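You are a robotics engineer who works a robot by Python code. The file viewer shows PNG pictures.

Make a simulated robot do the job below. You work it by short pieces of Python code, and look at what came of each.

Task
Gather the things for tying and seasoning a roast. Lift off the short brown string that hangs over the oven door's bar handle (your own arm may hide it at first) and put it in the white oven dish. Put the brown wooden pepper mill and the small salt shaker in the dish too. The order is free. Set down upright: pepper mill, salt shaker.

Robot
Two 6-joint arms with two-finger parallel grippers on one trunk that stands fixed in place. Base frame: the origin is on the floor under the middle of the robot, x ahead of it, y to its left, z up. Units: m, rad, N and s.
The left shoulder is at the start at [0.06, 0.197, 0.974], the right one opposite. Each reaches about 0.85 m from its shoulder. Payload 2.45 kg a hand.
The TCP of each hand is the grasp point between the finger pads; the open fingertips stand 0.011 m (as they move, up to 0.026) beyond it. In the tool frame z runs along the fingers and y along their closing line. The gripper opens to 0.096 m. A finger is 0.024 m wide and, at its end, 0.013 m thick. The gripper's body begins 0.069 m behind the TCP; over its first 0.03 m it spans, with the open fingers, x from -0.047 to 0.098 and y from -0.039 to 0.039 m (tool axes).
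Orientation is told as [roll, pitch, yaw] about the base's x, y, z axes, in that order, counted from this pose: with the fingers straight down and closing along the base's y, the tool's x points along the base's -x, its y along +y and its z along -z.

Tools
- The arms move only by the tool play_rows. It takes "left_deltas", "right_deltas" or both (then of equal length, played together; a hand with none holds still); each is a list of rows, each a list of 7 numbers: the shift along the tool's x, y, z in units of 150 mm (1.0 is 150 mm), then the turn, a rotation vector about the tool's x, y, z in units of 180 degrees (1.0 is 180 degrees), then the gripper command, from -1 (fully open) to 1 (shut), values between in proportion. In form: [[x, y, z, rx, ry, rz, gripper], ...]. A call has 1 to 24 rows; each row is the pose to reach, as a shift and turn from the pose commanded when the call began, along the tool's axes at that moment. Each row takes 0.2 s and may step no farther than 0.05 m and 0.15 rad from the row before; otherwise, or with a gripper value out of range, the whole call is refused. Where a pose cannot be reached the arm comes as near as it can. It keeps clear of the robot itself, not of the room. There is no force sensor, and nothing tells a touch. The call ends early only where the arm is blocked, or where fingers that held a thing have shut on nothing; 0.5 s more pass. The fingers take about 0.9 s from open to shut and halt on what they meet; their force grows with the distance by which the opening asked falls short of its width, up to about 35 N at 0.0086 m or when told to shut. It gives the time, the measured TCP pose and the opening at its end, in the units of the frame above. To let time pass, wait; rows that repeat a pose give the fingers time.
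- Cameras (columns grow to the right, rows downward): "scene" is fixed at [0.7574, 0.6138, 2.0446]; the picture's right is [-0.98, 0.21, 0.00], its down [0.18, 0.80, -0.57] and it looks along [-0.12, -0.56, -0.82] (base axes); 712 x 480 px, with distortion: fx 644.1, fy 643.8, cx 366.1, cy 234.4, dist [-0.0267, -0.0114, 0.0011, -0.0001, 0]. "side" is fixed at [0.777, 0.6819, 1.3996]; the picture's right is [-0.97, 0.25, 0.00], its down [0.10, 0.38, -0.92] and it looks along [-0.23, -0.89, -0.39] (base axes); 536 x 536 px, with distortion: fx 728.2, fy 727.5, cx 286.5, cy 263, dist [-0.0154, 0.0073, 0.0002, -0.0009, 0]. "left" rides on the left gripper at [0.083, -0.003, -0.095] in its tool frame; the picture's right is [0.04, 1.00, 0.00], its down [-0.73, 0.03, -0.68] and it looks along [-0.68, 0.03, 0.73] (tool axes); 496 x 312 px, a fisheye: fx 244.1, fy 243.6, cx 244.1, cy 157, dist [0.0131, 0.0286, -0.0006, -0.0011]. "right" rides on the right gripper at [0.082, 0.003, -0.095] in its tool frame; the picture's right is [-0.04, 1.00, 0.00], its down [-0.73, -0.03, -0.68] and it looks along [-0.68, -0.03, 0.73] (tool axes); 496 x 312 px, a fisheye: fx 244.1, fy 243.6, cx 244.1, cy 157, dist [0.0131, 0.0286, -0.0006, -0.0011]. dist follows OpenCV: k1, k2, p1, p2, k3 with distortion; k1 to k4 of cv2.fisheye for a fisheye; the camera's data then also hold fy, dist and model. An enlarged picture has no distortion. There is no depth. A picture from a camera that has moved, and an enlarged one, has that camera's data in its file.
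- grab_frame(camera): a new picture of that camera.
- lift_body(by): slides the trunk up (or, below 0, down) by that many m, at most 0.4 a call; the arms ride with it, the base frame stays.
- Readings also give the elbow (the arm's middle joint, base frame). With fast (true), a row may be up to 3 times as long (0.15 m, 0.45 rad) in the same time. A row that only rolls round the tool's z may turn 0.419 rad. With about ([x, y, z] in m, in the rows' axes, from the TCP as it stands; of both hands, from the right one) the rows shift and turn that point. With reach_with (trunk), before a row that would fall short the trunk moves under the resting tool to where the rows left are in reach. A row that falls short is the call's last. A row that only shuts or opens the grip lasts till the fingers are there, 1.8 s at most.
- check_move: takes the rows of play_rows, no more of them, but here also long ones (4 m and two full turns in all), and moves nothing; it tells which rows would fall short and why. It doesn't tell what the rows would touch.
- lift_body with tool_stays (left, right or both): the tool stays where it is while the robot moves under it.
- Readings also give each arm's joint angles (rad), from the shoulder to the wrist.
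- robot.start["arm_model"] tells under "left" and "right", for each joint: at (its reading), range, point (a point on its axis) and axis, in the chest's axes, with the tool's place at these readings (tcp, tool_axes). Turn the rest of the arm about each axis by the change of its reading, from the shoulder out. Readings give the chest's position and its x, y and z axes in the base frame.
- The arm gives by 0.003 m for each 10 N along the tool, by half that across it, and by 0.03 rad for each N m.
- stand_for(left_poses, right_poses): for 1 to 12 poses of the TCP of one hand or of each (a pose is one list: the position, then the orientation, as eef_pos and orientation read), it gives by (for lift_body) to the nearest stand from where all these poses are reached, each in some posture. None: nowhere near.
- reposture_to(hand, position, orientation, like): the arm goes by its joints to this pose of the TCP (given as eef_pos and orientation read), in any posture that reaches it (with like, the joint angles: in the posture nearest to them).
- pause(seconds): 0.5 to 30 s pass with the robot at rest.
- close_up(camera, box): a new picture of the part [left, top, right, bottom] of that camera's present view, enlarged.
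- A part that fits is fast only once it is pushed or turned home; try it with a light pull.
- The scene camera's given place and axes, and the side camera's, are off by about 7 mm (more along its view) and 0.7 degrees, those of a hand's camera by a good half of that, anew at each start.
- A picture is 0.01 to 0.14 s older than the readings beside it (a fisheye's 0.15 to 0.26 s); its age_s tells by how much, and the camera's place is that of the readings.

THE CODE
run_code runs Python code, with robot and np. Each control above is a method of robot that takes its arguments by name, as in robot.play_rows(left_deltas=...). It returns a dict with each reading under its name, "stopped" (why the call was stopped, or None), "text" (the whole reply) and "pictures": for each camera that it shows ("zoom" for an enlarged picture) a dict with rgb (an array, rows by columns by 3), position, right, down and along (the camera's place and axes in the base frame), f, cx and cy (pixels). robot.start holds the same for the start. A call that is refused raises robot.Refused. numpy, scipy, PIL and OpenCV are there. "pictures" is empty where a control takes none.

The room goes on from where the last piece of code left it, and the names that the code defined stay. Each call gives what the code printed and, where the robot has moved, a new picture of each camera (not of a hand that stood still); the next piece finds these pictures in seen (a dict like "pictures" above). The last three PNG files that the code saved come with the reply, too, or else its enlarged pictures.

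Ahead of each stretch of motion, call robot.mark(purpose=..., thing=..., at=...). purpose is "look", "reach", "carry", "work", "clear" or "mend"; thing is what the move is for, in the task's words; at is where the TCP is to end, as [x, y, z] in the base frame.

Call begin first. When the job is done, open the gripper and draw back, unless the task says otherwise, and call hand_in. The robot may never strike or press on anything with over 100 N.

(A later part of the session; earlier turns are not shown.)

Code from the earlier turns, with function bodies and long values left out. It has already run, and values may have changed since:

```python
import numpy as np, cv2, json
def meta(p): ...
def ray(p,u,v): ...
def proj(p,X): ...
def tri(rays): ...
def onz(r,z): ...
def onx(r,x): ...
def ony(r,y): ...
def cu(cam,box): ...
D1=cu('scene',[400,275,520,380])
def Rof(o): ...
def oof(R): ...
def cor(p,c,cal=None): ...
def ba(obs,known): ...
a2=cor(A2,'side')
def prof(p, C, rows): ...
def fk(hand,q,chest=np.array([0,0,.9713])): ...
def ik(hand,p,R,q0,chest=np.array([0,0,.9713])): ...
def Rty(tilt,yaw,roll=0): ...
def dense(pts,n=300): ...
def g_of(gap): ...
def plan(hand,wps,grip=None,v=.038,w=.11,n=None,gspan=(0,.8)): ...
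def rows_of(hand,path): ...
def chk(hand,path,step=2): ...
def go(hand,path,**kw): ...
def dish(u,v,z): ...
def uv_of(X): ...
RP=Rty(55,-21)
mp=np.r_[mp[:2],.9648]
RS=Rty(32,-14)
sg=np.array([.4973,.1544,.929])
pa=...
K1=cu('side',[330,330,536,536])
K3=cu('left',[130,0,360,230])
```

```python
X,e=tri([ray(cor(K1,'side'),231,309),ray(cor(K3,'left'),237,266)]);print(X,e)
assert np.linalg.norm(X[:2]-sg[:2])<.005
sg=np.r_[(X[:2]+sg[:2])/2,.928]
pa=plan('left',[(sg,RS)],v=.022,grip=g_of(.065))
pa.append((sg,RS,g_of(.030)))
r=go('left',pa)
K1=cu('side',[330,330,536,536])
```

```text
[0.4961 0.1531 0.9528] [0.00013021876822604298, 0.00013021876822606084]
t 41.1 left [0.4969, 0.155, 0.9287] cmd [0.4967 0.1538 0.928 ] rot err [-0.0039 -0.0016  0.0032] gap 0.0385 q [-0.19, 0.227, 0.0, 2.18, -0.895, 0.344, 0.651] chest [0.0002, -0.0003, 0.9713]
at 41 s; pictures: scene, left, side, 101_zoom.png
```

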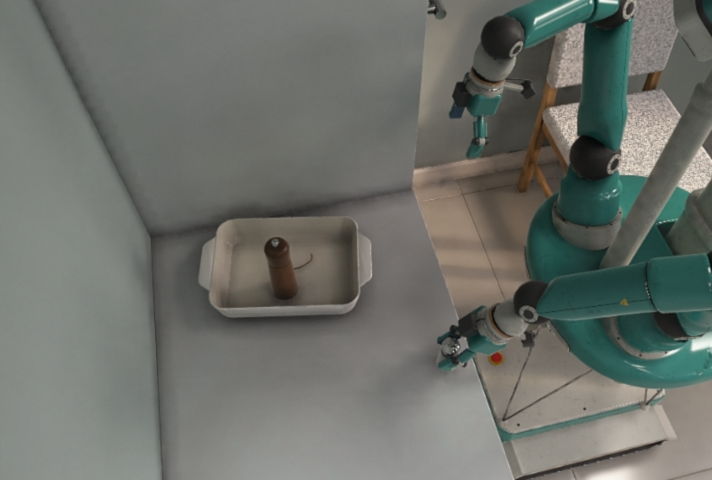

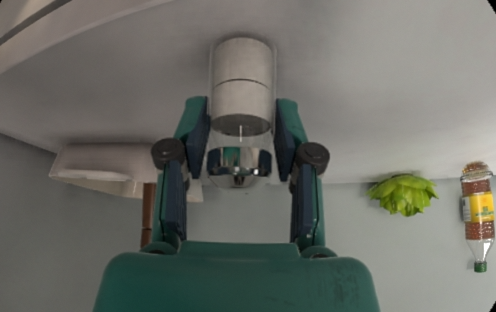

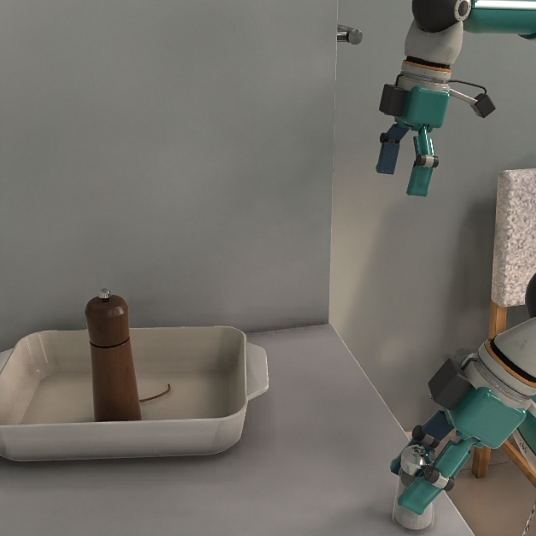

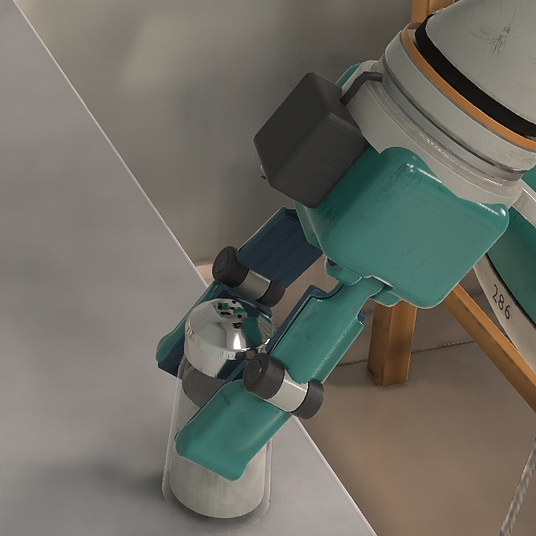

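```python
RQ=Rty(32,-21);sp=dish(-.078,.026,.9335)
robot.mark(purpose='carry',thing='small salt shaker',at=[float(a) for a in sp])
pa=plan('left',[([.51,.14,.975],RS),([.59,.055,1.019],Rty(32,-17)),(dish(-.095,.052,1.016),Rty(32,-20)),(dish(-.079,.027,.985),RQ),(sp+[0,0,.02],RQ)],v=.03)
t=robot.check_move(left_deltas=rows_of('left',pa))['text'];print(t)
assert 'every row is in reach' in t
r=go('left',pa)
K1=cu('side',[70,265,290,485]);K2=cu('scene',[185,200,395,340]);K3=cu('right',[235,115,345,215])
```

```text
every row is in reach
t 44.8 left [0.6958, -0.0683, 0.9543] cmd [ 0.6953 -0.0696  0.9535] rot err [0.0044 0.0021 0.0066] gap 0.0385 q [-0.473, 1.051, 0.0, 0.831, -0.442, 0.888, 0.237] chest [0.0004, -0.0003, 0.9713]
at 45 s; pictures: scene, left, side, 105_zoom.png, 106_zoom.png, 107_zoom.png
```

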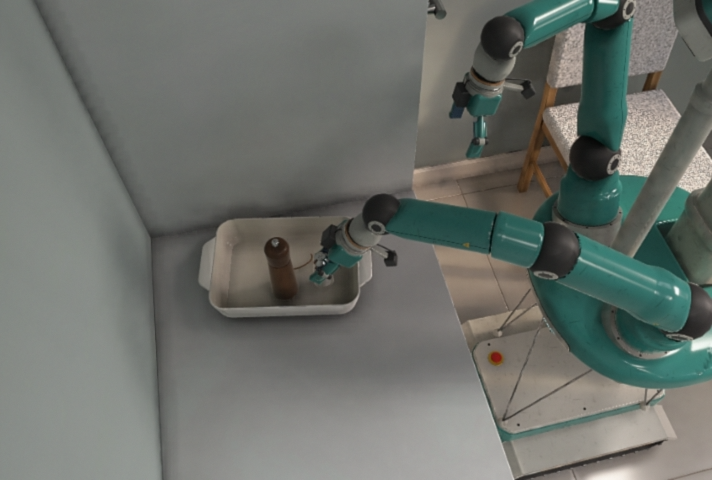

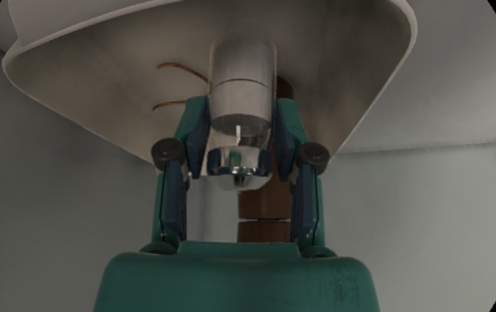

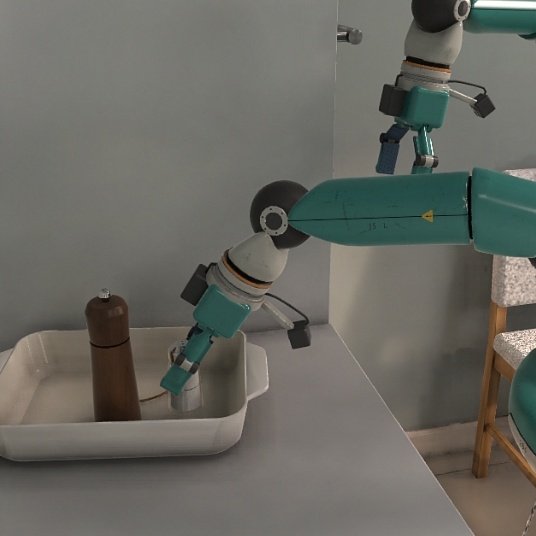

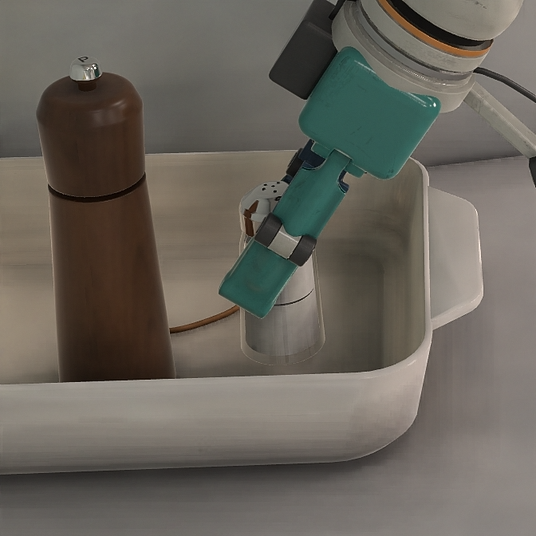

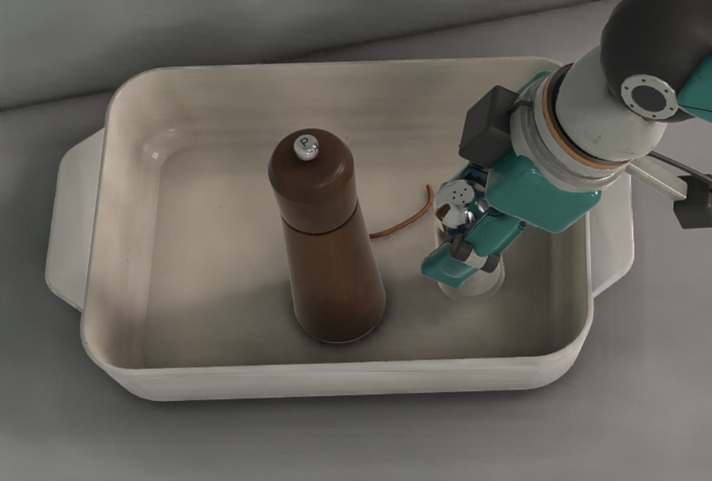

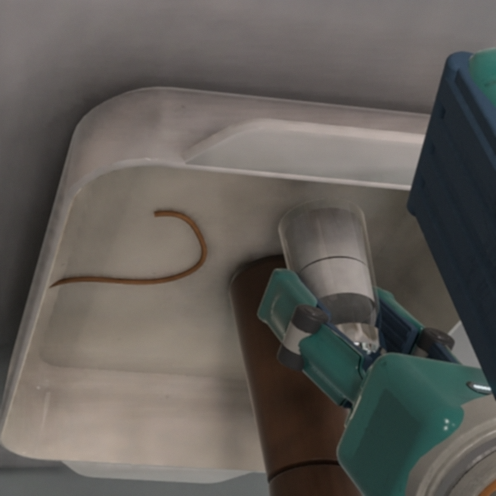

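```python
k1=cor(K1,'side');k2=cor(K2,'scene')
mt=tri([ray(k1,84,61),ray(k2,304,142)]);st=tri([ray(k1,273,188),ray(k2,461,195)]);print(mt,st)
print('salt before',tri([ray(a2,287,101),ray(cor(D1,'scene'),314,312)]))
sp=np.r_[sp[:2],.9325]
r=go('left',plan('left',[(sp,RQ)],v=.012))
K1=cu('side',[70,265,290,485]);K2=cu('scene',[185,200,395,340]);K3=cu('left',[150,0,340,200])
```

```text
(array([ 0.7794, -0.076 ,  1.0512]), [8.423515757506755e-05, 8.423515757519331e-05]) (array([ 0.6976, -0.0707,  0.9768]), [6.253190506114235e-05, 6.253190506122811e-05])
salt before (array([0.4973, 0.1541, 0.9543]), [0.0006039270739757441, 0.0006039270739758725])
t 45.8 left [0.6952, -0.0684, 0.9352] cmd [ 0.6953 -0.0696  0.9325] rot err [0.0044 0.0021 0.0066] gap 0.0385 q [-0.464, 1.052, 0.0, 0.888, -0.461, 0.829, 0.26] chest [0.0005, -0.0003, 0.9713]
at 46 s; pictures: scene, left, side, 110_zoom.png, 111_zoom.png, 112_zoom.png
```

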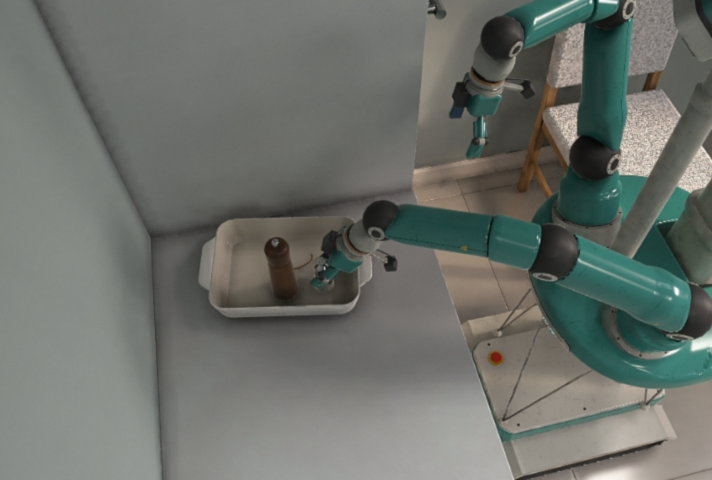

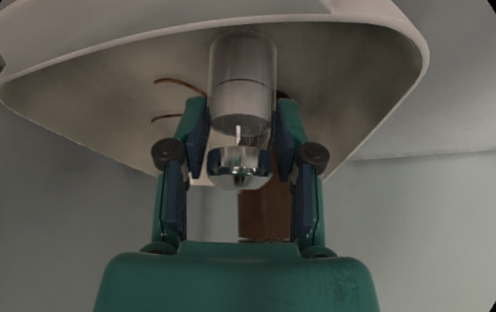

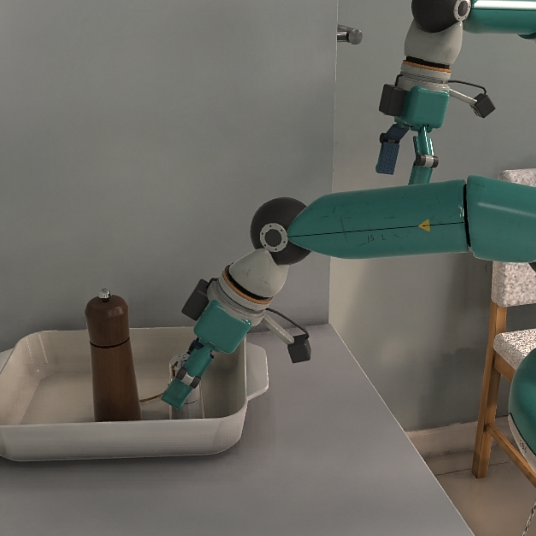

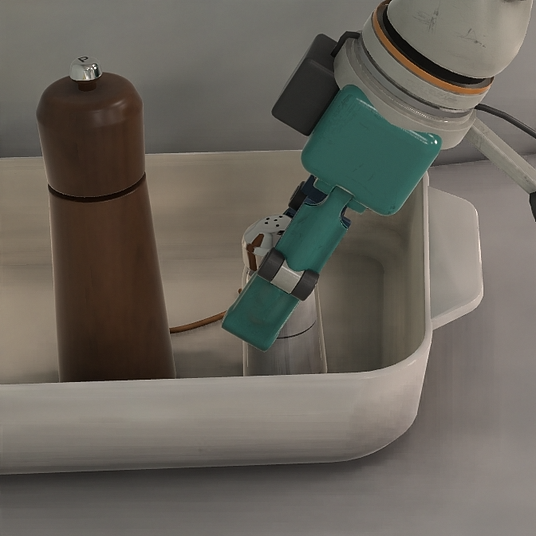

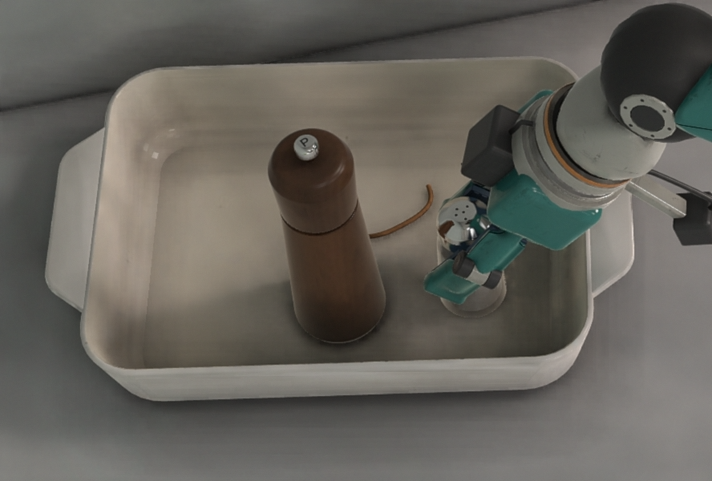

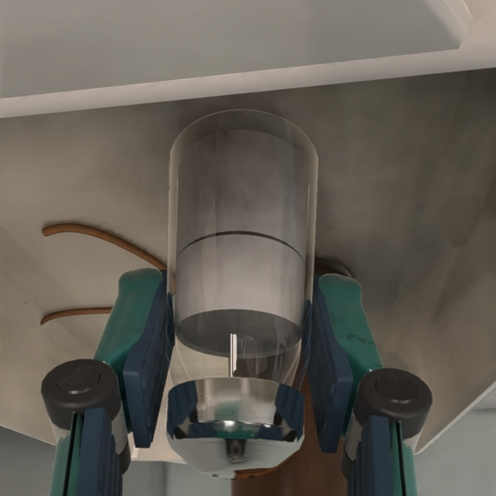

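```python
k1=cor(K1,'side');k2=cor(K2,'scene')
st=tri([ray(k1,276,222),ray(k2,464,211)]);print(st, 'base',onz(ray(k2,473,291),.87))
assert st[0][2]<.9615
robot.mark(purpose='clear',thing='small salt shaker',at=[.53,.06,1.10])
r=go('left',[(sp,RQ,g_of(.07))])
pa=plan('left',[(sp-.085*RQ[:,2],RQ),([.53,.06,1.10],Rty(22,-12))],v=.036,grip=-1,gspan=(.4,.9))
r=go('left',pa)
K1=cu('side',[40,265,290,485]);K2=cu('scene',[185,200,395,340]);K3=cu('right',[225,115,345,225])
```

```text
(array([ 0.6969, -0.072 ,  0.9572]), [0.00016468486399474395, 0.00016468486399455064]) base [ 0.6971 -0.0683  0.87  ]
t 46.6 left [0.6956, -0.0703, 0.934] cmd [ 0.6953 -0.0696  0.9325] rot err [ 0.0022 -0.0014 -0.0019] gap 0.0697 q [-0.463, 1.052, 0.0, 0.892, -0.456, 0.824, 0.25] chest [0.0004, -0.0003, 0.9713]
t 49.3 left [0.5302, 0.0612, 1.1033] cmd [0.53 0.06 1.1 ] rot err [-0.001   0.0043  0.0027] gap 0.0959 q [-0.529, 0.401, 0.0, 1.363, -0.438, 1.204, 0.38] chest [0.0003, -0.0003, 0.9713]
at 49 s; pictures: scene, left, side, 116_zoom.png, 117_zoom.png, 118_zoom.png
```

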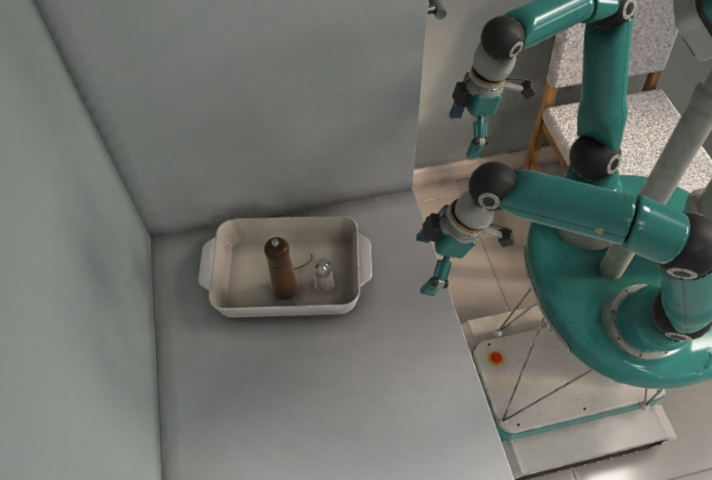

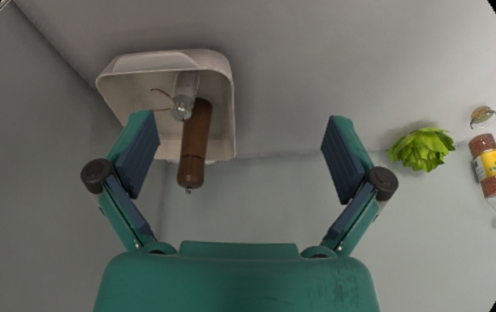

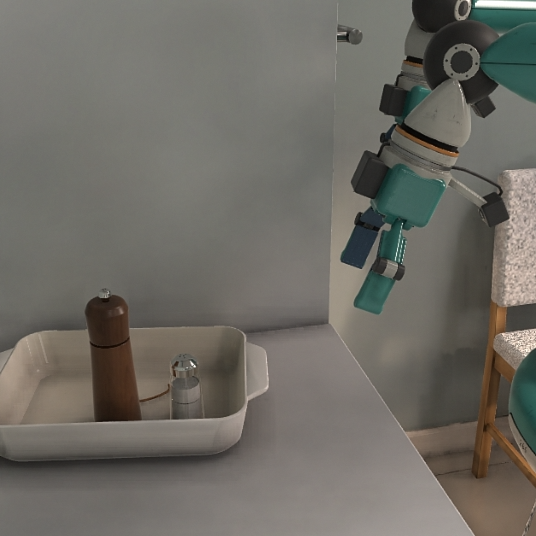

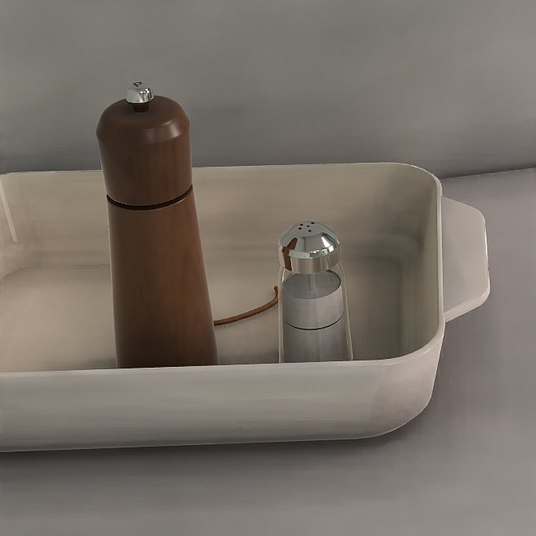

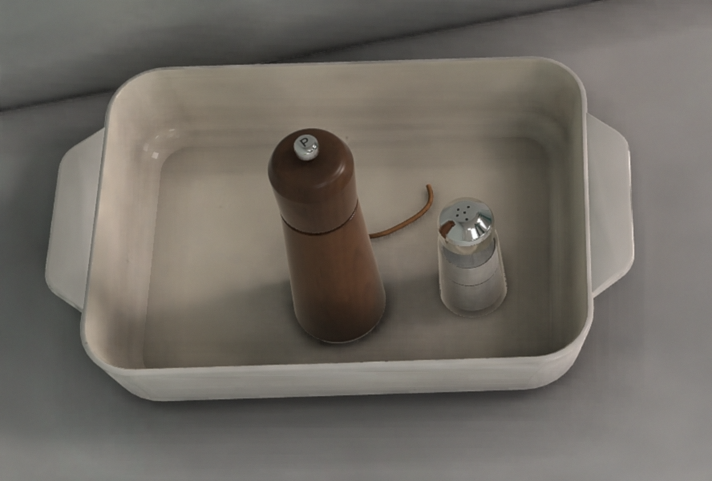

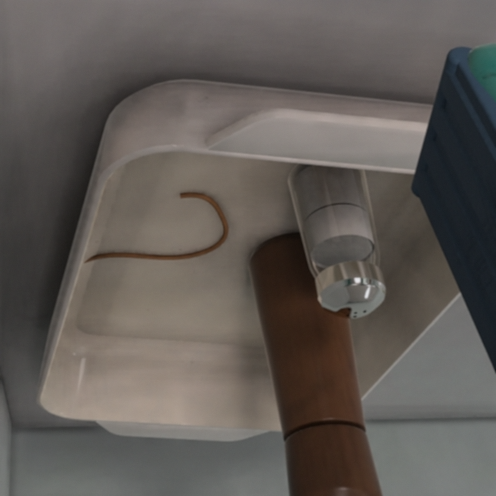

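Request:
hand_in()

```text
Handed in.
```

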